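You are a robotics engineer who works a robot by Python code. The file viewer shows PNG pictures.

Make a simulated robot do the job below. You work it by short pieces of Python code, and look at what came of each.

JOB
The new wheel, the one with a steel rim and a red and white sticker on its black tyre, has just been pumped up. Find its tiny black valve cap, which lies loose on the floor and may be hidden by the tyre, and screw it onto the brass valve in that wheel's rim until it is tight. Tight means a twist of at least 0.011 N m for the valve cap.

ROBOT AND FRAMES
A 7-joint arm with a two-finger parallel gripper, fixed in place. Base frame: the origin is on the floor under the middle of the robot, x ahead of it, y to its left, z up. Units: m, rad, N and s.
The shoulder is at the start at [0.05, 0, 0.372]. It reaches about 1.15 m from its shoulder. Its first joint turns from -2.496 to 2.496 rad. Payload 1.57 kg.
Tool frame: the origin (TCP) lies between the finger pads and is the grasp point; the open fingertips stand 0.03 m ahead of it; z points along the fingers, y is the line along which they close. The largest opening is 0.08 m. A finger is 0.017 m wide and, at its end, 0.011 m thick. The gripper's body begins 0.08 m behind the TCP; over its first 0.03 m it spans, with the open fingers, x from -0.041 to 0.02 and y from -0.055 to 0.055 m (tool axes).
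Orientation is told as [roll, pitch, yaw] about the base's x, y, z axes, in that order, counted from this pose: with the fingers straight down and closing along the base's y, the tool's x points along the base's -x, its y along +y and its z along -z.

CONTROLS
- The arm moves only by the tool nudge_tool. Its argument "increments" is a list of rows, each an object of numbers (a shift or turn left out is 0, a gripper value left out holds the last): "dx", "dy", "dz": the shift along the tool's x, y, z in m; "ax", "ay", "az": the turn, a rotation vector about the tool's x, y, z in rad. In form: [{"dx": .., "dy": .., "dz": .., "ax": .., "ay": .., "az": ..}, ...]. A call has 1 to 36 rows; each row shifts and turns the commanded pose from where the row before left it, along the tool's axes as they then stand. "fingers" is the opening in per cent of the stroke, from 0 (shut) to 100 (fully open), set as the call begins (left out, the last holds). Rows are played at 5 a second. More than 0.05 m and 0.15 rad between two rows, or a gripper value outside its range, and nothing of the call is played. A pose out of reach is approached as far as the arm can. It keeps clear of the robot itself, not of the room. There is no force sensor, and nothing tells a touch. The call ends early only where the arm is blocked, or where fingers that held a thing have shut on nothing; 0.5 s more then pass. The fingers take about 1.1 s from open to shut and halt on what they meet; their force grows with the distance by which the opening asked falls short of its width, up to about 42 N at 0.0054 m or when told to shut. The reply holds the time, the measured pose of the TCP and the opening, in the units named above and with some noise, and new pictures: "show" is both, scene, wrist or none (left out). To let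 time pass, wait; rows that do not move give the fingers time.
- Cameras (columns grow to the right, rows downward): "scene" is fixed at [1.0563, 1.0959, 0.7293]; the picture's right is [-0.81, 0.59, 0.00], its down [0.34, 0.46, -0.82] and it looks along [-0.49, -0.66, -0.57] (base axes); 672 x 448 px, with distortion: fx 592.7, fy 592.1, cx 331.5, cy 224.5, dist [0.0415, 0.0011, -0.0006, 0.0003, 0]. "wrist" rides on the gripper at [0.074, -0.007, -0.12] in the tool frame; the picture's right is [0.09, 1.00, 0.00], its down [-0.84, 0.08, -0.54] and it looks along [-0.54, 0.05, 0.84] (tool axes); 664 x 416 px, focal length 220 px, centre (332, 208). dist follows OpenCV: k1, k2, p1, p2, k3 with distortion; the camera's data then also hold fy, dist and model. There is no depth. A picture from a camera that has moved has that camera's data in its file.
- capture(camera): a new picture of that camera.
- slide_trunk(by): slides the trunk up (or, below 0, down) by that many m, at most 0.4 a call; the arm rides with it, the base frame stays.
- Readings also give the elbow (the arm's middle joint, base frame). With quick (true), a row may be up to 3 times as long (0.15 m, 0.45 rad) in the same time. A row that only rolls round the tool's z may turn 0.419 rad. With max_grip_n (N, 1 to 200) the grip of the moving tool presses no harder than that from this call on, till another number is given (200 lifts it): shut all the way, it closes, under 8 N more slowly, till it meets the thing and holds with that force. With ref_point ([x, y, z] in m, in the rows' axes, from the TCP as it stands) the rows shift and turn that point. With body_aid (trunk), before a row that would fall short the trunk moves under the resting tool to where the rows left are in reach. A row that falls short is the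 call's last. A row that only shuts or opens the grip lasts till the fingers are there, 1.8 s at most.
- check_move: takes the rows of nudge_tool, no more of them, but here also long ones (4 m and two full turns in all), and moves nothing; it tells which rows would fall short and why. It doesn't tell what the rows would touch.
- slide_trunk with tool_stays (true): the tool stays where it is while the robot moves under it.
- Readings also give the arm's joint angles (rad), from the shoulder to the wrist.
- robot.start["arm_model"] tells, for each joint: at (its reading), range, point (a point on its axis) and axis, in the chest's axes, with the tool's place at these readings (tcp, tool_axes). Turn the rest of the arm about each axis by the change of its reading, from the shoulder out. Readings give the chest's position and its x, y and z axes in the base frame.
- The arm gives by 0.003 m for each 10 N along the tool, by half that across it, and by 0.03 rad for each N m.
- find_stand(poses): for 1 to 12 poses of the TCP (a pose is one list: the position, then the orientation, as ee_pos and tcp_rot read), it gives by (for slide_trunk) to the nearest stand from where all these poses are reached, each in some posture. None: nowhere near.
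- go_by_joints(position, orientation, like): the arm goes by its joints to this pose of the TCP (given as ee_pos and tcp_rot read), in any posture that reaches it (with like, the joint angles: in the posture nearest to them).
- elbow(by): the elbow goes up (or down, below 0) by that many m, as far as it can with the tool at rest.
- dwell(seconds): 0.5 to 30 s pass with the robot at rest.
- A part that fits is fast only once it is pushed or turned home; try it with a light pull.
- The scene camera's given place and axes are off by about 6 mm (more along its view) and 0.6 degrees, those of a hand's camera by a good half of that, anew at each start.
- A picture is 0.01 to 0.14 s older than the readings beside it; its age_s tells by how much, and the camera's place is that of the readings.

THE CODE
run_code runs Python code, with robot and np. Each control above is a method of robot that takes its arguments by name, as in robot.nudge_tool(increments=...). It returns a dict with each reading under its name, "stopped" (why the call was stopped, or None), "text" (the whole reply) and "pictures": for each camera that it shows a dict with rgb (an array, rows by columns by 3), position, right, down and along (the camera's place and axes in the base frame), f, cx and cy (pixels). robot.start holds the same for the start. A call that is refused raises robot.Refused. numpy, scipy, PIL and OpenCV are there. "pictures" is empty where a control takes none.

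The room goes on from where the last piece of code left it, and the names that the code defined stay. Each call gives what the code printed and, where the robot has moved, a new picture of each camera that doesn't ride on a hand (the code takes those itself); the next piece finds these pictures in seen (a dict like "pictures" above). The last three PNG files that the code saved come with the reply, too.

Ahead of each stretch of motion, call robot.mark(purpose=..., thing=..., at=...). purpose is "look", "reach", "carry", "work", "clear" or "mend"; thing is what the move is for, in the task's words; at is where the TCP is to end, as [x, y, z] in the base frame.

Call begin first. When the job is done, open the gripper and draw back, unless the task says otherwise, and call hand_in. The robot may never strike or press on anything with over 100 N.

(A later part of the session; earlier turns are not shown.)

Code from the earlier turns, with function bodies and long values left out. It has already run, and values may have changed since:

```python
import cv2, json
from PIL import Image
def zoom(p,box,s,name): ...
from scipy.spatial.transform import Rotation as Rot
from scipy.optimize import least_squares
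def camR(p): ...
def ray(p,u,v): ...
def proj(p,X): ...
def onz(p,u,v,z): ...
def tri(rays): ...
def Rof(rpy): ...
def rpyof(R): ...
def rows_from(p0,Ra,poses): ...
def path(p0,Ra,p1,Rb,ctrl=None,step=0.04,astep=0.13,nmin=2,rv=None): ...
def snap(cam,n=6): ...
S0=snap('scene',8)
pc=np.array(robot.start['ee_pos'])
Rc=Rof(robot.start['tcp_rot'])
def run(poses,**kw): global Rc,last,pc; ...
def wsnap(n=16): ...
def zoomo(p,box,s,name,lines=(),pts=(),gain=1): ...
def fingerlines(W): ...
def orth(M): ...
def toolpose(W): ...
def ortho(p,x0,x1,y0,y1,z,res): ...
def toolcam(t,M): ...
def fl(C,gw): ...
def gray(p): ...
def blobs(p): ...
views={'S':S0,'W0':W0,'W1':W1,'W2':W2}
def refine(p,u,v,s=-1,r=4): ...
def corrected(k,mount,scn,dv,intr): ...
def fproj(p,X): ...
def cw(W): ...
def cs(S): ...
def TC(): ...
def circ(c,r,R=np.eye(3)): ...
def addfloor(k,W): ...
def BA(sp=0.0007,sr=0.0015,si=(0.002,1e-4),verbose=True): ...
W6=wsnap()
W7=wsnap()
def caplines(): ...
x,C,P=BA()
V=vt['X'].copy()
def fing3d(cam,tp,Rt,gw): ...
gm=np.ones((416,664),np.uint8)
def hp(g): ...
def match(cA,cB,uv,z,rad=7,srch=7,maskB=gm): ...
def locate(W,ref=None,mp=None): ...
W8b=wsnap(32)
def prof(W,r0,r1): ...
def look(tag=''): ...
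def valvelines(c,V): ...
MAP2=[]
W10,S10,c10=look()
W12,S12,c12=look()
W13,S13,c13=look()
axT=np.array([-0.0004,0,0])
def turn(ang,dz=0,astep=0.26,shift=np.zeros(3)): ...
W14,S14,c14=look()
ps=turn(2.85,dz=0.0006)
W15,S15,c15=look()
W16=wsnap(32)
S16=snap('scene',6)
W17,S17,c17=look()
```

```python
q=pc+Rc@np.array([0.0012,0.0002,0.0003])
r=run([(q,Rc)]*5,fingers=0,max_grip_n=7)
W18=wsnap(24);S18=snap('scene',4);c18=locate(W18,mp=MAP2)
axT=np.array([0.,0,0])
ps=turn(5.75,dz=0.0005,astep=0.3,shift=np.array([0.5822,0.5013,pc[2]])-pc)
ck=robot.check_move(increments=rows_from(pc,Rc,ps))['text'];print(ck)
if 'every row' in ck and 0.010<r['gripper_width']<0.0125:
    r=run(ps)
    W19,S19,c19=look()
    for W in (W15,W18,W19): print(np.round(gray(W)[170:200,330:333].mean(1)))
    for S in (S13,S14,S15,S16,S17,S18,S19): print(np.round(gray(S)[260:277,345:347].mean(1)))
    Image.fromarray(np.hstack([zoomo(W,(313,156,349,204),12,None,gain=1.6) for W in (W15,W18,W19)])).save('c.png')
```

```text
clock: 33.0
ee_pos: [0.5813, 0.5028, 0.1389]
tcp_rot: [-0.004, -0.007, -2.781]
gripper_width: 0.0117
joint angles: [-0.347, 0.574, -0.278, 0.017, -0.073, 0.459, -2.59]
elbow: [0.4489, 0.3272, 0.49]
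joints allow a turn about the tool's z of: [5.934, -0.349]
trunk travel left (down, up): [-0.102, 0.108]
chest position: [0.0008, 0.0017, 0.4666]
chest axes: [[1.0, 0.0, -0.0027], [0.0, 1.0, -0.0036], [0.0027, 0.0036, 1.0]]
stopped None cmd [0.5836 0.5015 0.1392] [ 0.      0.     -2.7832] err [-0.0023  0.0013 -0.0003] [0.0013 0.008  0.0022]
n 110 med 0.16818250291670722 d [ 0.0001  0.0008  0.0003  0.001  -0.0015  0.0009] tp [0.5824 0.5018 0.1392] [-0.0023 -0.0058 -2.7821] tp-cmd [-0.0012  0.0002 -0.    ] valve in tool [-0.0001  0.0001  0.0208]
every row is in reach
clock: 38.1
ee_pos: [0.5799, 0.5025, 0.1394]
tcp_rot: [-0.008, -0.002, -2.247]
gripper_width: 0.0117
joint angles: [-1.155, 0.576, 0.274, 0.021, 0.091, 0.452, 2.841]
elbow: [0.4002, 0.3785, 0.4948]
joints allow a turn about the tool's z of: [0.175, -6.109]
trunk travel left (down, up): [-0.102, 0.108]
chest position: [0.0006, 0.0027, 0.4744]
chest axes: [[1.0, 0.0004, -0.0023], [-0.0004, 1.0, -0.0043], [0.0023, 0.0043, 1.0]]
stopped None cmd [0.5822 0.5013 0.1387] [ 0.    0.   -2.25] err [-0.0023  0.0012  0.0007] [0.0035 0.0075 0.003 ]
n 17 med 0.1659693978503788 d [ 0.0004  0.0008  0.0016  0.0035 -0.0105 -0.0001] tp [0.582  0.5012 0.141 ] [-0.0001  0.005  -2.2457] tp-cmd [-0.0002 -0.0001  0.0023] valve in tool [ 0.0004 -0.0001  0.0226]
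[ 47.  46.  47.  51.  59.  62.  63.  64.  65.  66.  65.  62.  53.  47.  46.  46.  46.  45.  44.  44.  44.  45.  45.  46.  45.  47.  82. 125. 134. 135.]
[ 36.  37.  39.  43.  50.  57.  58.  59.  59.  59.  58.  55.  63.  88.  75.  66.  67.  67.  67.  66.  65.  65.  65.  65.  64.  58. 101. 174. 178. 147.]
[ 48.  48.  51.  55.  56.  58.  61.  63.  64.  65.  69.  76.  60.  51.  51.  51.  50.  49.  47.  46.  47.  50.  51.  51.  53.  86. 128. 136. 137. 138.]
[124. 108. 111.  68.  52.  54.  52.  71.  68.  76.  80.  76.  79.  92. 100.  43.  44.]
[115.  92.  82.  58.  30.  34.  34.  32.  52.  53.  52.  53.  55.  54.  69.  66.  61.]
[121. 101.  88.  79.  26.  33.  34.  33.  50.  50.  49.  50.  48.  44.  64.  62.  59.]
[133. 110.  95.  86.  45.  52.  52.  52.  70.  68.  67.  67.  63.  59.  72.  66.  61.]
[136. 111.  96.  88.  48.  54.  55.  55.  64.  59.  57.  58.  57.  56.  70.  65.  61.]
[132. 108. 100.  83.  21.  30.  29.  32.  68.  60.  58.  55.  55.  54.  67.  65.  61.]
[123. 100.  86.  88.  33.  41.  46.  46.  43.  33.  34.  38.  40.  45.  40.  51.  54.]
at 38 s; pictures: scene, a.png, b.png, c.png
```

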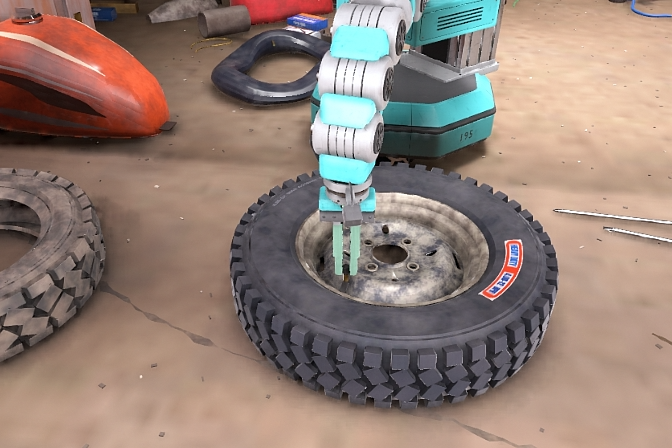

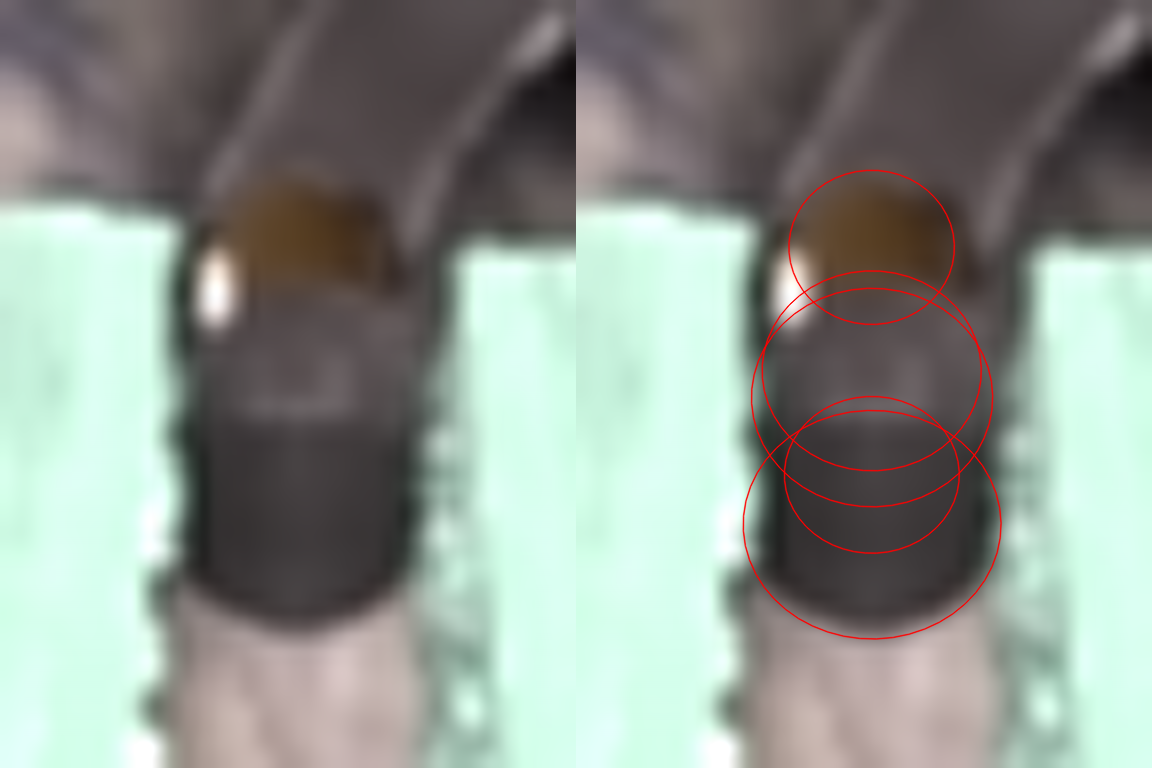

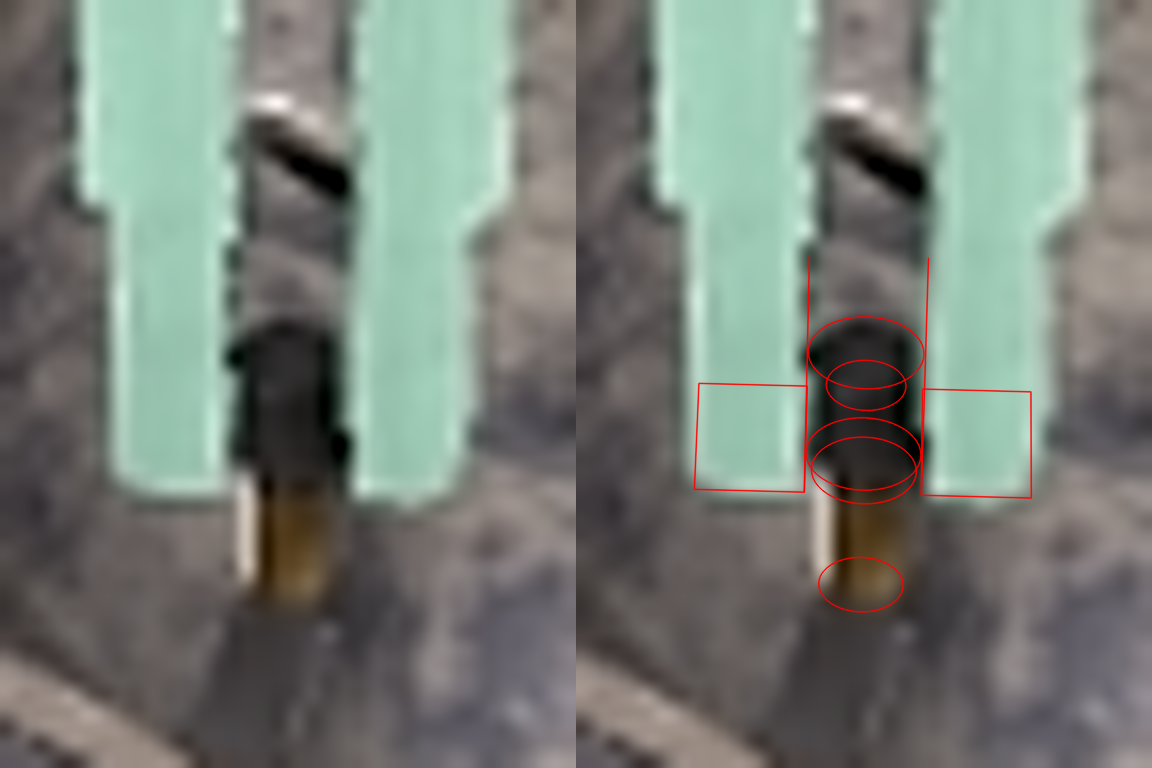

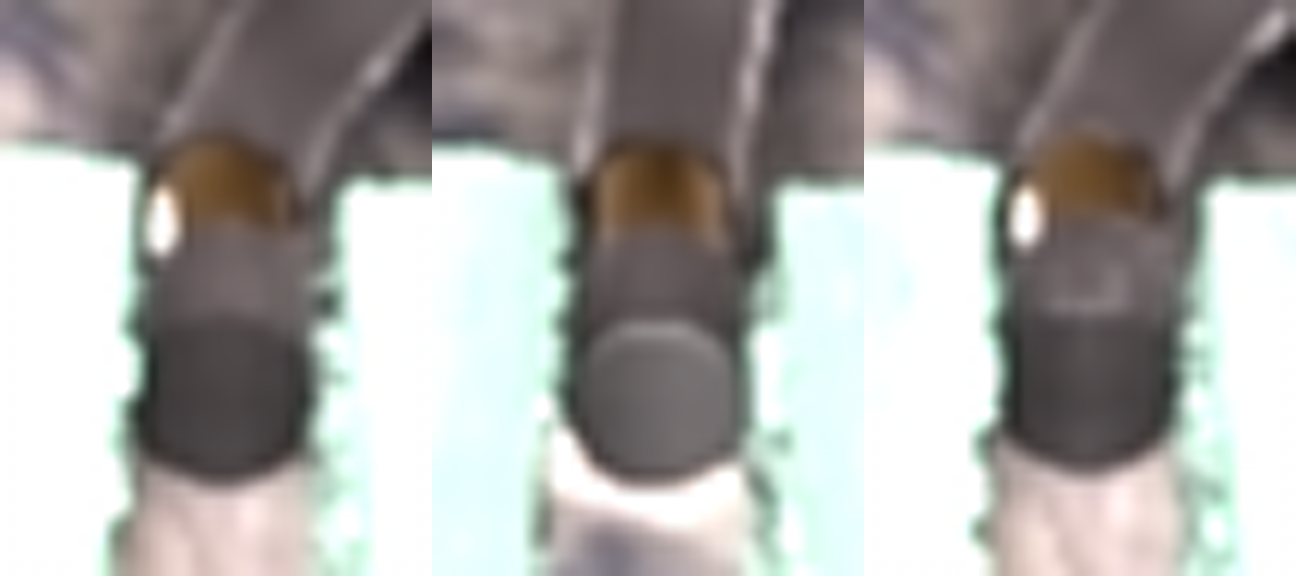

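```python
W19b=wsnap(48);S19b=snap('scene',8)
def ecc(A,B,box,mask=None,mode=cv2.MOTION_TRANSLATION):
    a=hp(np.log(gray(A)+15))[box[1]:box[3],box[0]:box[2]].astype(np.float32);b=hp(np.log(gray(B)+15))[box[1]:box[3],box[0]:box[2]].astype(np.float32)
    try:
        cc,M=cv2.findTransformECC(a,b,np.eye(2,3,dtype=np.float32),mode,(3,100,1e-6),None,1);return round(cc,3),M[:,2]
    except Exception as e: return None
for nm,box in dict(rubber=(322,143,356,166),slot=(200,100,270,125),rimtop=(330,75,400,150),holes=(190,190,270,260),tread=(540,80,600,220)).items():
    print(nm,ecc(W15,W19b,box),ecc(W15,W16,box))
# dense relative pose, W15 as reference
c15r=dict(c15);fp15=cv2.goodFeaturesToTrack(np.log(gray(W15)+15).astype(np.float32),500,0.008,6,mask=cv2.erode(gm,np.ones((17,17))),blockSize=5)[:,0]
def zof(c,uv):
    for z in np.arange(0.124,-0.001,-0.001):
        X=onz(c,*uv,z);rr=np.hypot(*(X[:2]-[0.467,0.481]))
        if z<=np.interp(rr,[0,0.03,0.035,0.08,0.11,0.13,0.14,0.155,0.17,0.2,0.23,0.27,0.285,0.29],[0,0,0.08,0.08,0.066,0.055,0.08,0.105,0.109,0.121,0.123,0.114,0.105,0]): return z
    return 0
M15=[(uv.astype(float),onz(c15,*uv,zof(c15,uv))) for uv in fp15];M15=[m for m in M15 if m[1][2]>0.04];print(len(M15),c15['tp'])
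c16=locate(W16,c15r,M15);c19=locate(W19b,c15r,M15)
def faredge(W):
    g=gray(W);out=[]
    for u in range(327,336):
        col=g[188:201,u];d=np.diff(col);i=d.argmax();w_=np.clip(d[max(i-2,0):i+3],0,None);out.append(188.5+(w_*np.arange(max(i-2,0),i+3)[:len(w_)]).sum()/w_.sum())
    return np.array(out)
def captopz(W,c):
    e=faredge(W)
    f=least_squares(lambda z:[np.hypot(*(onz(c,u,v,z[0])[:2]-V[:2]))-0.0058 for u,v in zip(range(327,336),e)],[0.121],x_scale=.001,gtol=1e-15);return f.x,e
for W,c in((W13,locate(W13,mp=MAP2)),(W17,locate(W17,mp=MAP2)),(W18,c18),(W15,c15),(W16,c16),(W19b,c19)): print(captopz(W,c))
for W in (W15,W16,W19b): print(np.round((W['rgb'][...,0]-W['rgb'][...,2])[163:180,329:333].mean(1)))
Image.fromarray(np.hstack([zoomo(S,(336,256,356,288),12,None,gain=1.6) for S in (S13,S14,S15,S18,S19b)])).save('c.png')
```

```text
rubber (0.915, array([-0.0201, -0.4706], dtype=float32)) (0.925, array([-0.2758, -0.0734], dtype=float32))
slot (0.996, array([ 0.1679, -0.1411], dtype=float32)) (0.98, array([-0.9164,  0.5639], dtype=float32))
rimtop (0.988, array([-0.0541, -0.3129], dtype=float32)) (0.989, array([-0.0139,  0.0791], dtype=float32))
holes (0.942, array([ 1.0662, -0.5039], dtype=float32)) (0.924, array([0.2261, 0.5257], dtype=float32))
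tread (0.952, array([ 0.8674, -1.727 ], dtype=float32)) (0.926, array([ 2.3473, -1.851 ], dtype=float32))
158 [0.5823 0.5015 0.1403]
n 131 med 0.1230790256655041 d [ 0.0009  0.0003  0.0002  0.0011 -0.0099  0.0044] tp [0.5825 0.5011 0.1394] [-0.0009  0.0058 -2.2451] tp-cmd [ 0.0004 -0.0002  0.0012] valve in tool [ 0.0002 -0.0005  0.0211]
n 131 med 0.11449344699305186 d [ 0.0007  0.001   0.0014  0.0027 -0.0088  0.0031] tp [0.5823 0.5014 0.1407] [-0.0009  0.0032 -2.2425] tp-cmd [0.0001 0.0001 0.0021] valve in tool [ 0.0001 -0.0002  0.0223]
n 115 med 0.16712199050272147 d [ 0.0005  0.0002 -0.     -0.0034 -0.0006  0.0017] tp [0.5827 0.5019 0.1422] [ 0.0017  0.0039 -2.7784] tp-cmd [0.0005 0.0008 0.0032] valve in tool [-0.0006  0.0001  0.0238]
n 104 med 0.17974449832846062 d [ 0.001   0.0003  0.0017 -0.0031 -0.0025  0.0028] tp [0.5808 0.5013 0.1411] [ 0.0007 -0.0063 -2.7816] tp-cmd [-0.0016  0.      0.0016] valve in tool [0.0016 0.0002 0.0227]
(array([0.1225]), array([194.2349, 194.7743, 195.0798, 195.1564, 195.2198, 195.1996, 195.0845, 194.8005, 194.5211]))
(array([0.1216]), array([191.6825, 192.1658, 192.3374, 192.8276, 193.0397, 192.9373, 192.6849, 192.4612, 192.178 ]))
(array([0.1217]), array([195.1818, 195.7694, 196.0768, 196.1283, 196.2204, 196.2092, 196.098 , 195.7784, 195.3233]))
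(array([0.1227]), array([195.1041, 195.3224, 195.8613, 196.1463, 196.2228, 196.1766, 196.0029, 195.6778, 195.318 ]))
(array([0.1229]), array([195.8771, 196.1177, 196.2505, 196.3779, 196.5547, 196.5935, 196.0787, 195.8275, 195.4873]))
(array([0.122]), array([194.1623, 194.3282, 194.7725, 195.1397, 195.2639, 195.1903, 194.9437, 194.6595, 194.2528]))
[ 6.  6.  7. 10. 17. 27. 35. 38. 38. 37. 32. 23. 14.  8.  7.  7.  7.]
[ 6.  6.  6.  9. 16. 27. 35. 38. 39. 38. 34. 25. 15.  9.  8.  8.  8.]
[ 6.  6.  7. 12. 21. 31. 37. 39. 39. 36. 26. 15.  8.  6.  6.  6.  6.]
at 38 s; pictures: c.png
```

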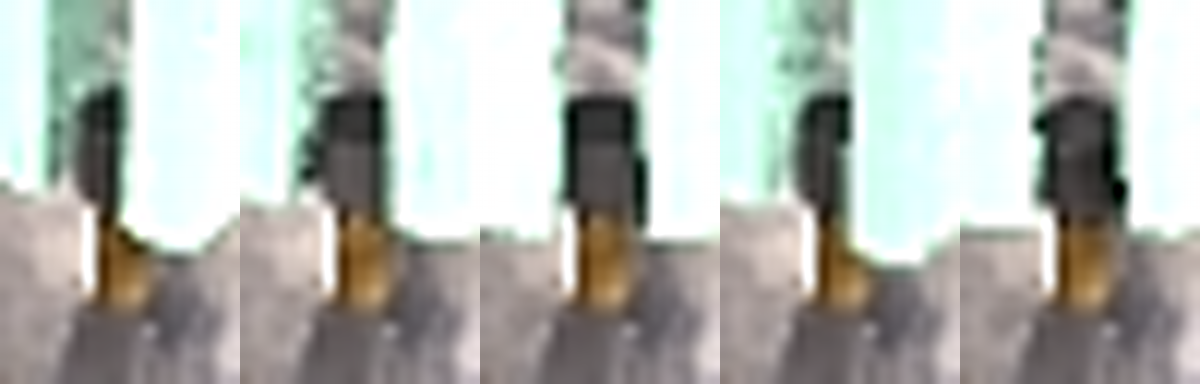

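```python
def brass(W): return np.round((W['rgb'][...,0]-W['rgb'][...,2])[161:180,329:333].mean(1),1)
def blen(W):
    b=brass(W);h=(b.max()+6.5)/2;i=b.argmax()
    return round(float(np.interp(-h,-b[i:i+7],np.arange(i,i+7))-np.interp(h,b[max(i-7,0):i+1],np.arange(max(i-7,0),i+1))),2)
def rewind(ang=5.75):
    run([(pc,Rc)],fingers=28)
    Wo=wsnap(24)
    run(turn(-ang,astep=0.40,shift=np.array([0.5834,0.5015,0.1388])-pc))
    Wa=wsnap(24);ca=locate(Wa,mp=MAP2)
    return Wo,Wa,ca
robot.mark(purpose='work',thing='valve cap',at=[0.5823,0.5014,0.1385])
W20,W21,c21=rewind()
d=c21['Rt'].T@(V-c21['tp']);print(d,captopz(W21,c21))
if np.abs(d[:2]).max()<0.003:
    q=pc+Rc@np.array([0.7*d[0],0.7*d[1],0])
    r=run([(q,Rc)]*5,fingers=0,max_grip_n=7)
    W22=wsnap(24);S22=snap('scene',4);c22=locate(W22,mp=MAP2);print(captopz(W22,c22))
    ps=turn(5.75,dz=0.0008,astep=0.3,shift=np.array([0.5823,0.5013,pc[2]])-pc)
    r=run(ps)
    W23=wsnap(40);S23=snap('scene',6);c23=locate(W23,c15r,M15);print(captopz(W23,c23))
    print([blen(W) for W in (W12,W13,W17,W18,W21,W22)],[blen(W) for W in (W15,W16,W19b,W20,W23)])
    Image.fromarray(np.hstack([zoomo(S,(336,256,356,288),16,None,gain=1.6) for S in (S15,S19b,S23)])).save('b.png')
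    Image.fromarray(np.hstack([zoomo(W,(313,156,349,204),12,None,gain=1.6) for W in (W15,W19b,W23)])).save('c.png')
```

```text
clock: 38.9
ee_pos: [0.5819, 0.5016, 0.1396]
tcp_rot: [-0.008, -0.002, -2.249]
gripper_width: 0.0223
joint angles: [-1.157, 0.574, 0.276, 0.023, 0.089, 0.45, 2.841]
elbow: [0.401, 0.3773, 0.496]
joints allow a turn about the tool's z of: [0.175, -6.109]
trunk travel left (down, up): [-0.11, 0.1]
chest position: [0.0005, 0.0025, 0.4743]
chest axes: [[1.0, -0.0002, -0.0022], [0.0002, 1.0, -0.0041], [0.0022, 0.0041, 1.0]]
stopped None cmd [0.5822 0.5013 0.1387] [ 0.    0.   -2.25] err [-0.0003  0.0003  0.0009] [0.0035 0.0075 0.001 ]
clock: 43.1
ee_pos: [0.5818, 0.5033, 0.1389]
tcp_rot: [-0.007, 0.001, -2.782]
gripper_width: 0.0223
joint angles: [-0.401, 0.56, -0.243, 0.042, -0.047, 0.433, -2.609]
elbow: [0.4457, 0.3327, 0.5032]
joints allow a turn about the tool's z of: [5.934, -0.349]
trunk travel left (down, up): [-0.11, 0.1]
chest position: [0.0011, 0.0012, 0.4739]
chest axes: [[1.0, 0.0002, -0.0025], [-0.0002, 1.0, -0.0037], [0.0025, 0.0037, 1.0]]
stopped None cmd [0.5834 0.5015 0.1388] [ 0.      0.     -2.7832] err [-0.0016  0.0018  0.0001] [0.0069 0.0015 0.0012]
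n 111 med 0.1865388365613967 d [ 0.0015  0.0001 -0.0016 -0.0034 -0.0038  0.0027] tp [0.5818 0.5021 0.1385] [-0.0035 -0.0007 -2.7777] tp-cmd [-0.0016  0.0006 -0.0003] valve in tool [0.0003 0.0007 0.0202]
[0.0003 0.0007 0.0202] (array([0.1208]), array([194.0901, 194.8756, 195.1362, 195.2637, 195.5212, 195.6006, 195.5917, 195.4266, 195.1585]))
clock: 45.6
ee_pos: [0.5827, 0.5026, 0.14]
tcp_rot: [-0.004, -0.006, -2.783]
gripper_width: 0.0116
joint angles: [-0.403, 0.564, -0.241, 0.037, -0.051, 0.438, -2.609]
elbow: [0.4483, 0.3342, 0.5016]
joints allow a turn about the tool's z of: [5.934, -0.349]
trunk travel left (down, up): [-0.11, 0.1]
chest position: [0.0012, 0.0011, 0.4738]
chest axes: [[1.0, 0.0, -0.0028], [0.0, 1.0, -0.0037], [0.0028, 0.0037, 1.0]]
stopped None cmd [0.5838 0.5011 0.1388] [ 0.      0.     -2.7832] err [-0.0011  0.0015  0.0012] [0.0016 0.007  0.0002]
n 107 med 0.17540176698082632 d [ 0.0003  0.0012 -0.0006 -0.0005 -0.0025  0.0008] tp [0.5824 0.5017 0.1397] [-0.0023 -0.0054 -2.7809] tp-cmd [-0.0014  0.0006  0.0009] valve in tool [-0.      0.0001  0.0213]
(array([0.1209]), array([194.2133, 194.7543, 195.0637, 195.1321, 195.1789, 195.1507, 195.0576, 194.7386, 194.4156]))
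clock: 50.6
ee_pos: [0.5812, 0.503, 0.1401]
tcp_rot: [-0.008, 0.003, -2.247]
gripper_width: 0.0116
joint angles: [-1.157, 0.572, 0.274, 0.026, 0.089, 0.445, 2.84]
elbow: [0.3967, 0.3755, 0.4993]
joints allow a turn about the tool's z of: [0.175, -6.109]
trunk travel left (down, up): [-0.11, 0.1]
chest position: [0.0002, 0.0019, 0.4774]
chest axes: [[1.0, 0.0, -0.0021], [0.0, 1.0, -0.004], [0.0021, 0.004, 1.0]]
stopped None cmd [0.5823 0.5013 0.138 ] [ 0.    0.   -2.25] err [-0.0011  0.0017  0.0021] [0.0074 0.0044 0.003 ]
n 107 med 0.1288402241853229 d [ 0.0006  0.0004  0.0021 -0.0025 -0.0108  0.0144] tp [0.5821 0.5012 0.1423] [ 0.0021  0.009  -2.2338] tp-cmd [-0.0002 -0.0001  0.0043] valve in tool [ 0.0002 -0.0002  0.0239]
(array([0.1223]), array([192.8426, 193.2492, 193.7405, 194.0713, 194.1523, 194.1444, 194.0168, 193.7555, 193.3881]))
[6.5, 6.38, 6.28, 6.4, 6.03, 5.96] [6.54, 6.56, 6.16, 6.11, 5.75]
at 51 s; pictures: scene, b.png, c.png
```

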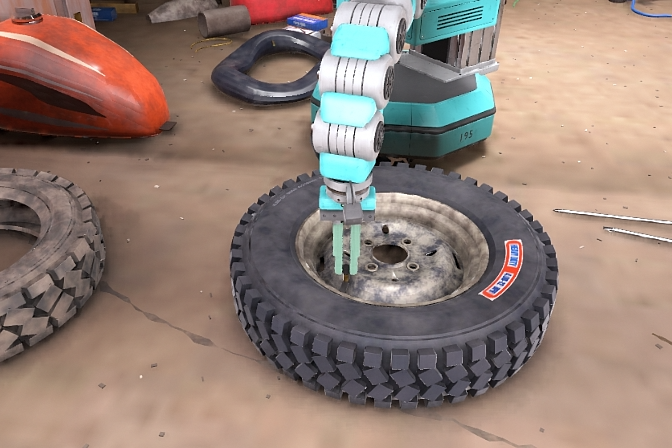

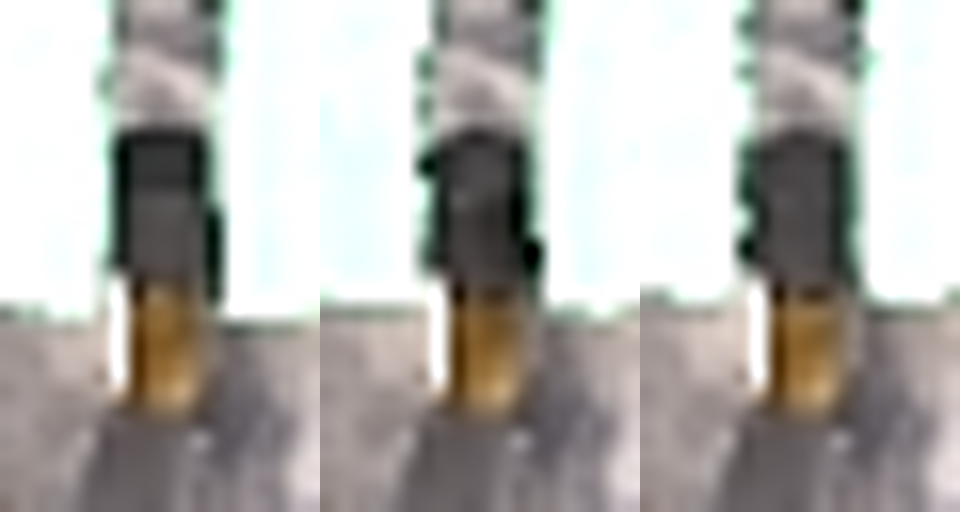

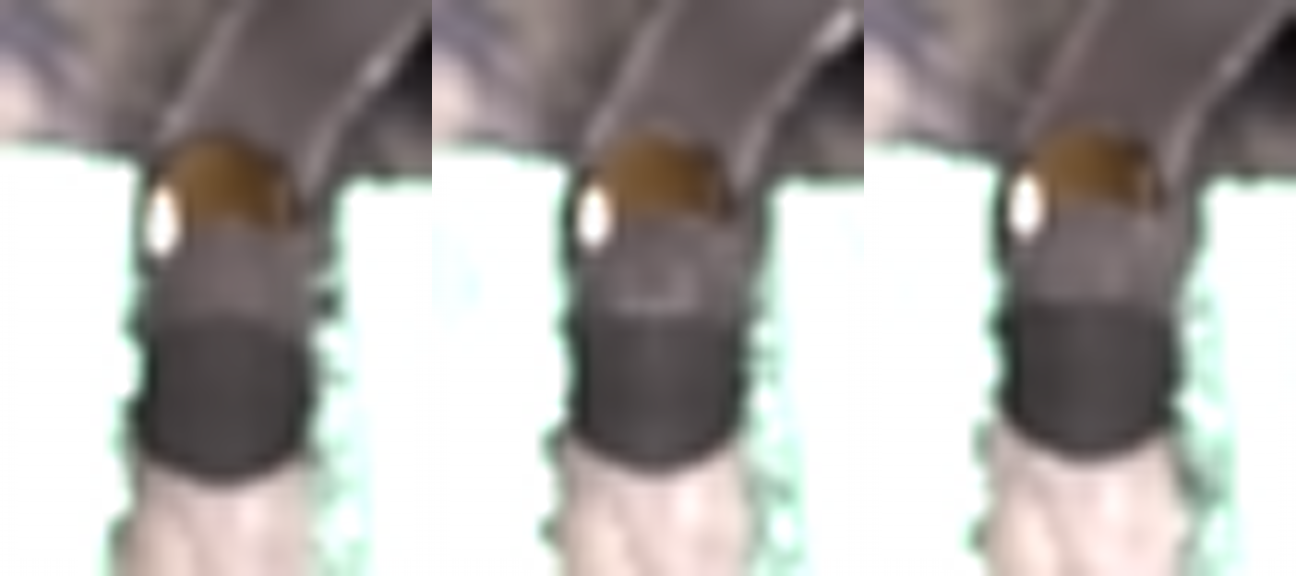

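```python
r=run([(pc,Rc)],fingers=28)
W24=wsnap(40);S24=snap('scene',8)
def baseedge(W,u0):
    y=W['rgb'][...,0]-W['rgb'][...,2];out=[]
    for u in range(u0-3,u0+4):
        b=y[160:176,u];i=np.argmax(b>22);out.append(160+i-(b[i]-22)/(b[i]-b[i-1]))
    return np.array(out)
for nm,W in dict(W12=W12,W13=W13,W17=W17,W18=W18,W21=W21,W22=W22,W15=W15,W16=W16,W19=W19b,W20=W20,W23=W23,W24=W24).items():
    e=faredge(W);b=baseedge(W,331);print(nm,round(e.mean(),2),round(b.mean(),2),round(e.mean()-b.mean(),2),blen(W))
# joint adjustment of all close views
VW=dict(W6=W6,W7=W7,W8=W8b,W10=W10,W12=W12,W13=W13,W17=W17,W18=W18,W21=W21,W22=W22,W15=W15,W16=W16,W19=W19b,W20=W20,W23=W23,W24=W24)
import io,contextlib
with contextlib.redirect_stdout(io.StringIO()):
    CI={k:(C[k] if k in('W6','W7') else locate(W,c15r,M15) if k in('W16','W19','W20','W23','W24') else c15 if k=='W15' else locate(W,mp=MAP2)) for k,W in VW.items()}
TR=[]
for ref in('W18','W15'):
    pts=cv2.goodFeaturesToTrack(np.log(gray(VW[ref])+15).astype(np.float32),350,0.002,7,mask=cv2.erode(gm,np.ones((17,17))),blockSize=7)[:,0]
    for uv in pts.astype(float):
        z=zof(CI[ref],uv);X=onz(CI[ref],*uv,z)
        if np.linalg.norm(X-V)>0.6 or min(uv)<9 or uv[0]>654: continue
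        ob={ref:uv}
        for k in VW:
            if k!=ref:
                b=match(CI[ref],CI[k],uv,z,srch=6)
                if b is not None: ob[k]=b
        if len(ob)>=5: TR.append((X,ob))
print(len(TR),{k:sum(k in t[1] for t in TR) for k in VW})
from scipy.sparse import lil_matrix
ks=list(VW);oi={k:[i for i,t in enumerate(TR) if k in t[1]] for k in ks};ou={k:np.array([TR[i][1][k] for i in oi[k]]) for k in ks}
X0=np.array([t[0] for t in TR]);nc=6*len(ks)
def camk(k,d):
    views['Wt']=VW[k];c=corrected('Wt',x[:6],None,d,x[12:14]);del views['Wt'];return c
z_=np.r_[np.concatenate([np.r_[CI[k]['tp']-cw(VW[k])['tp'],Rot.from_matrix(CI[k]['Rt']@cw(VW[k])['Rt'].T).as_rotvec()] for k in ks]),X0.ravel()]
z0=z_.copy();z0[:nc]=0;z0[6:12]=z_[6:12]
wp=np.r_[np.tile([1/.001]*3+[1/.003]*3,len(ks)),np.full(X0.size,1/.02)];wp[6:12]*=100
for it in range(25):
    H=np.diag(wp**2);gv=wp**2*(z_-z0);md=[]
    for j,k in enumerate(ks):
        d=z_[6*j:6*j+6];Xs=z_[nc:].reshape(-1,3)[oi[k]];c=camk(k,d);e=fproj(c,Xs)-ou[k]
        J=np.stack([(fproj(camk(k,d+1e-6*np.eye(6)[a]),Xs)-ou[k]-e)/1e-6 for a in range(6)]+[(fproj(c,Xs+1e-6*np.eye(3)[a])-ou[k]-e)/1e-6 for a in range(3)],-1)
        s=max(0.25,1.5*0.7**it);wt=1/(1+(e**2).sum(1)/s**2)/0.2**2;md.append(np.median(np.abs(e)))
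        for n,i in enumerate(oi[k]):
            ii=np.r_[6*j:6*j+6,nc+3*i:nc+3*i+3];H[np.ix_(ii,ii)]+=wt[n]*J[n].T@J[n];gv[ii]+=wt[n]*J[n].T@e[n]
    z_-=np.linalg.solve(H,gv)
print(np.round(md,2))
CF={k:camk(k,z_[6*j:6*j+6]) for j,k in enumerate(ks)};XF=z_[nc:].reshape(-1,3)
for k in ks[4:]: c=CF[k];print(k,c['tp'],rpyof(c['Rt']),c['Rt'].T@(V-c['tp']),'captop %.2f'%(1000*captopz(VW[k],c)[0][0]))
Image.fromarray(np.hstack([zoomo(W,(313,156,349,204),12,None,gain=1.6) for W in (W16,W20,W24)])).save('c.png')
Image.fromarray(np.hstack([zoomo(S,(336,256,356,288),16,None,gain=1.6) for S in (S16,S24)])).save('b.png')
```

```text
clock: 51.6
ee_pos: [0.5819, 0.5016, 0.1397]
tcp_rot: [-0.008, 0.002, -2.247]
gripper_width: 0.0227
joint angles: [-1.159, 0.572, 0.276, 0.026, 0.089, 0.445, 2.841]
elbow: [0.4005, 0.3756, 0.5]
joints allow a turn about the tool's z of: [0.175, -6.109]
trunk travel left (down, up): [-0.11, 0.1]
chest position: [0.0002, 0.0019, 0.4774]
chest axes: [[1.0, 0.0001, -0.0021], [-0.0001, 1.0, -0.0041], [0.0021, 0.0041, 1.0]]
stopped None cmd [0.5823 0.5013 0.138 ] [ 0.    0.   -2.25] err [-0.0004  0.0003  0.0017] [0.0066 0.005  0.003 ]
W12 194.9 167.27 27.63 6.5
W13 194.9 167.46 27.43 6.38
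W17 192.48 165.04 27.44 6.28
W18 195.87 168.22 27.65 6.4
W21 195.18 167.89 27.3 6.03
W22 194.86 167.64 27.22 5.96
W15 195.76 167.88 27.87 6.54
W16 196.13 167.93 28.2 6.56
W19 194.75 167.45 27.29 6.16
W20 192.85 165.7 27.15 6.11
W23 193.71 166.92 26.78 5.75
W24 193.04 165.78 27.26 6.07
562 {'W6': 122, 'W7': 352, 'W8': 358, 'W10': 381, 'W12': 384, 'W13': 388, 'W17': 388, 'W18': 395, 'W21': 381, 'W22': 390, 'W15': 388, 'W16': 385, 'W19': 393, 'W20': 386, 'W23': 387, 'W24': 389}
[0.28 0.15 0.12 0.1  0.07 0.08 0.09 0.08 0.08 0.07 0.09 0.09 0.08 0.1  0.11 0.1 ]
W12 [0.583  0.5018 0.1418] [ 0.0008 -0.0004 -2.779 ] [-0.0007 -0.0002  0.0234] captop 121.93
W13 [0.5829 0.5017 0.1418] [-0.0003  0.0035 -2.7788] [-0.0006 -0.0002  0.0234] captop 122.00
W17 [0.5809 0.5011 0.1407] [-0.0013 -0.0064 -2.7818] [ 0.0016 -0.0001  0.0223] captop 121.20
W18 [0.5827 0.5014 0.1388] [-0.0051 -0.0052 -2.7824] [-0.0002 -0.0002  0.0204] captop 121.23
W21 [0.5819 0.5017 0.1381] [-0.0062 -0.0009 -2.7786] [0.0004 0.0004 0.0197] captop 120.39
W22 [0.5826 0.5014 0.1393] [-0.0047 -0.0054 -2.7813] [-0.0001 -0.0002  0.0209] captop 120.37
W15 [0.5819 0.5016 0.1388] [-0.0044  0.0037 -2.2414] [0.0002 0.0003 0.0204] captop 121.69
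W16 [0.5821 0.5012 0.138 ] [-0.0069  0.0012 -2.2499] [ 0.0005 -0.      0.0196] captop 121.91
W19 [0.5819 0.5015 0.1393] [-0.0067 -0.0021 -2.247 ] [0.0004 0.0003 0.0209] captop 121.05
W20 [0.5821 0.4997 0.1395] [-0.0072 -0.0026 -2.2505] [ 0.0017 -0.0009  0.0211] captop 120.97
W23 [0.5817 0.5014 0.1407] [-0.0031  0.0031 -2.2376] [0.0004 0.0003 0.0224] captop 121.00
W24 [0.5809 0.501  0.1401] [-0.0073  0.002  -2.2488] [0.0013 0.0008 0.0217] captop 121.01
at 52 s; pictures: scene, c.png, b.png
```

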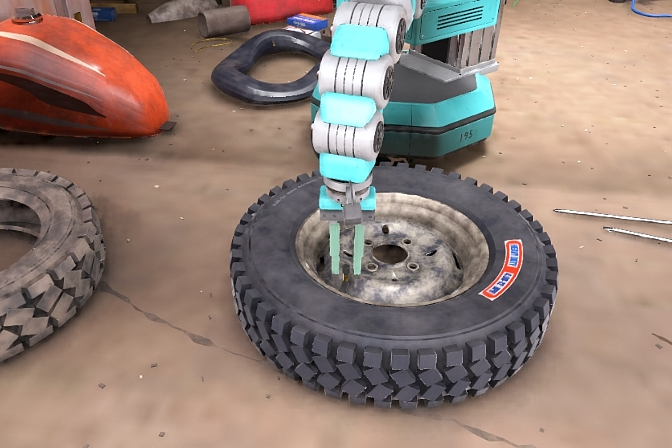

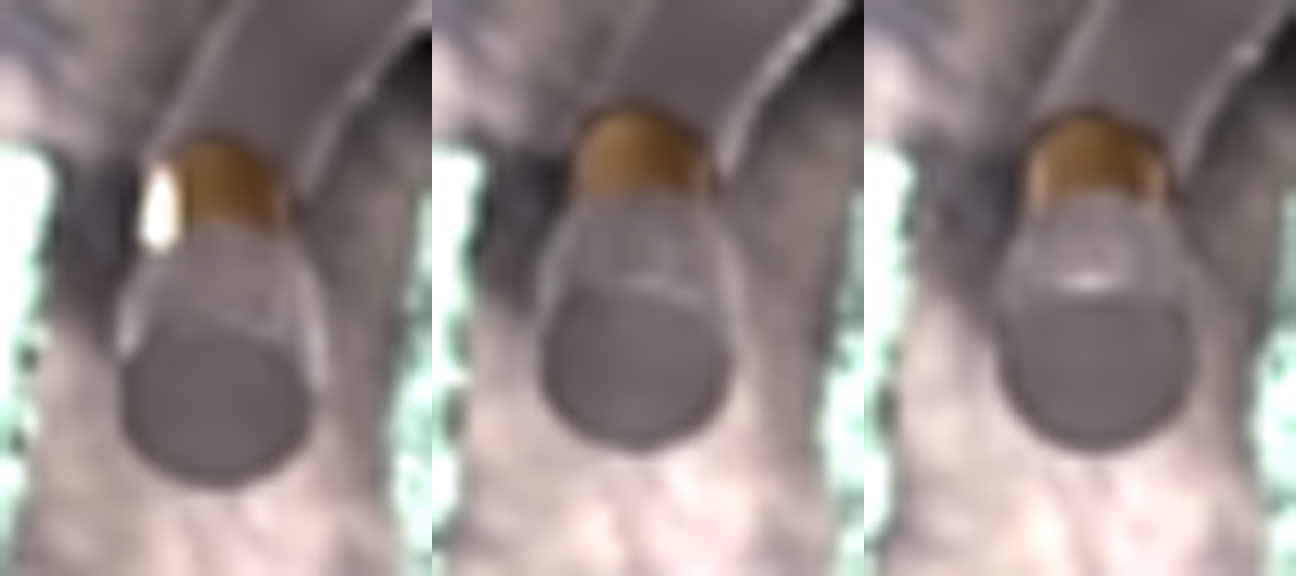

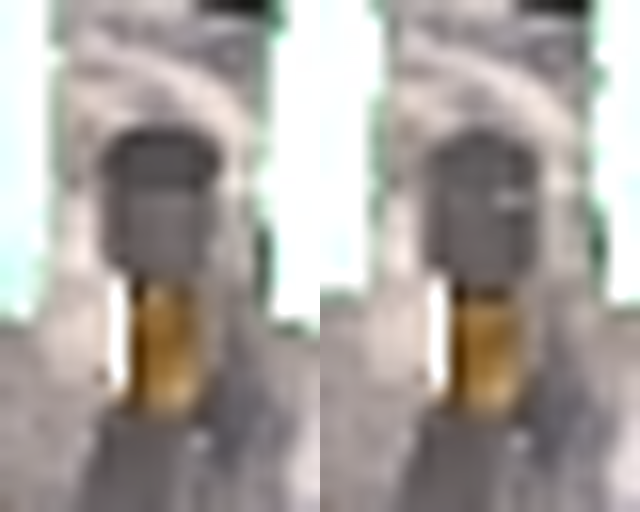

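```python
tgt=np.array([0.575,0.495,0.29])
robot.mark(purpose='clear',thing='valve cap',at=tgt.tolist())
r=run(path(pc,Rc,tgt,Rc,ctrl=[pc+[0,0,0.08]],step=0.03),fingers=50)
W25=wsnap(16);S25=snap('scene',6)
zoom(W25,(0,0,664,416),2,'a.png')
Image.fromarray(np.hstack([zoomo(S,(325,250,365,295),14,None) for S in (S0,S25)])).save('b.png')
print(ecc(S0,S25,(470,230,535,310)),ecc(S0,S25,(240,300,400,400)))
```

```text
clock: 54.1
ee_pos: [0.5758, 0.4947, 0.292]
tcp_rot: [-0.002, 0.0, -2.249]
gripper_width: 0.0398
joint angles: [-1.241, 0.457, 0.332, 0.061, -0.119, 0.494, 2.847]
elbow: [0.3856, 0.3644, 0.6236]
joints allow a turn about the tool's z of: [0.175, -6.109]
trunk travel left (down, up): [-0.104, 0.106]
chest position: [0.0011, 0.0016, 0.4681]
chest axes: [[1.0, 0.0, -0.002], [0.0, 1.0, -0.0039], [0.002, 0.0039, 1.0]]
stopped None cmd [0.575 0.495 0.29 ] [ 0.    0.   -2.25] err [ 0.0008 -0.0003  0.002 ] [0.0013 0.0016 0.001 ]
(0.995, array([ 0.0368, -0.0211], dtype=float32)) (1.0, array([0.0013, 0.0023], dtype=float32))
at 54 s; pictures: scene, a.png, b.png
```

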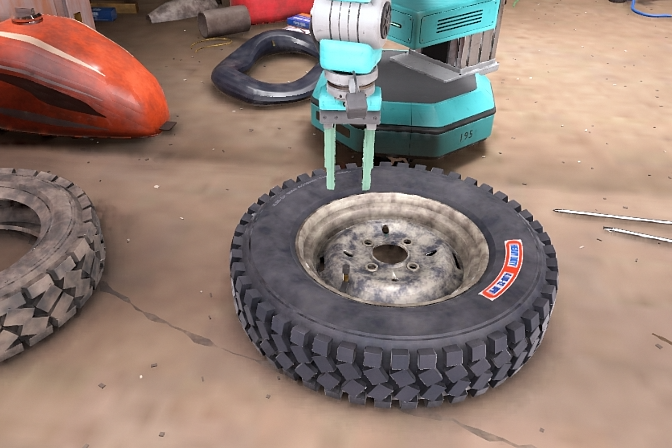

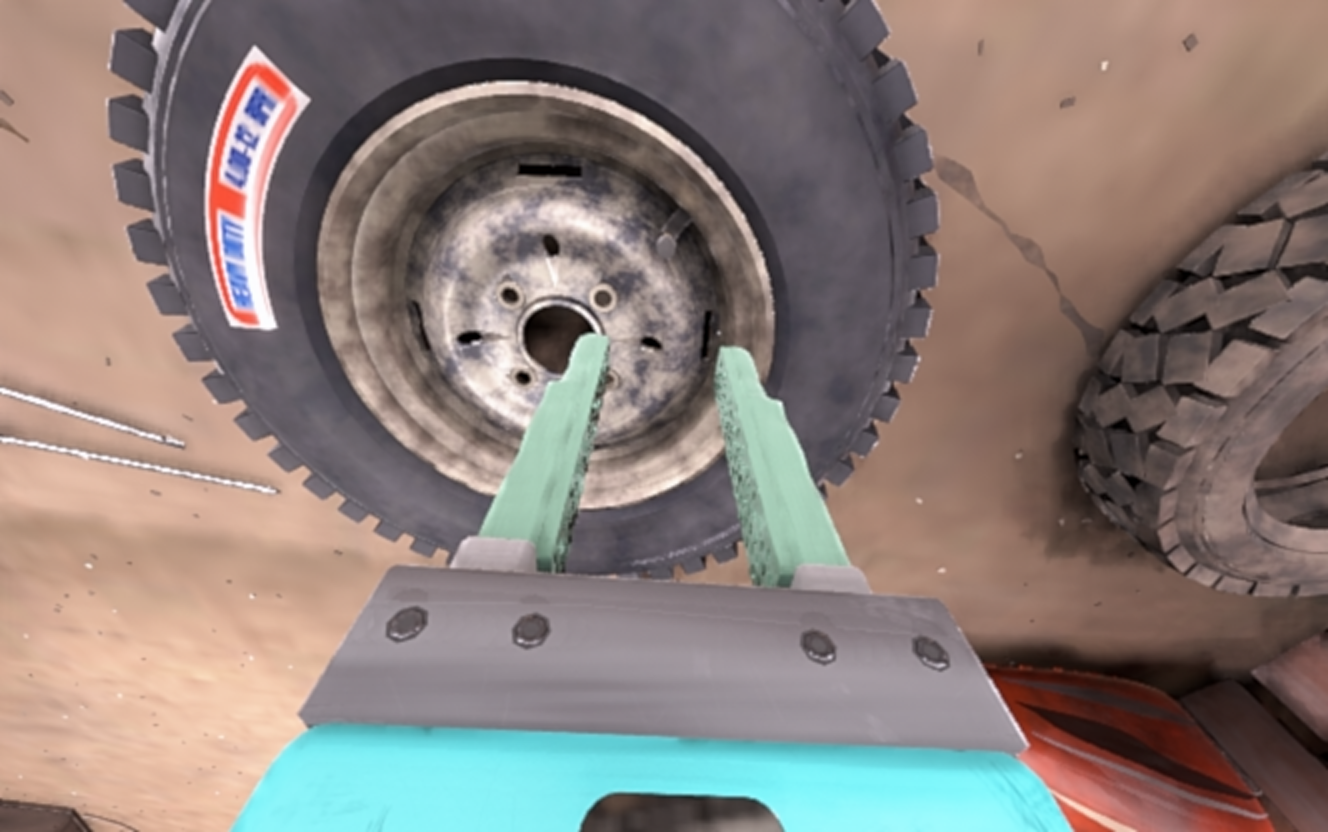

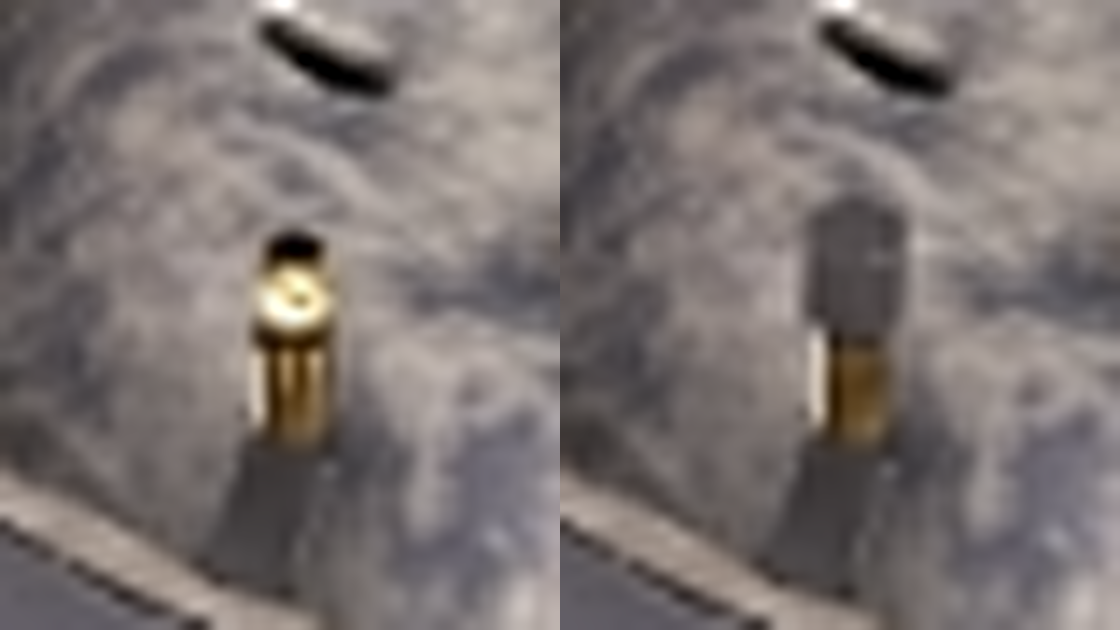

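Request:
hand_in()

```text
Handed in.
```

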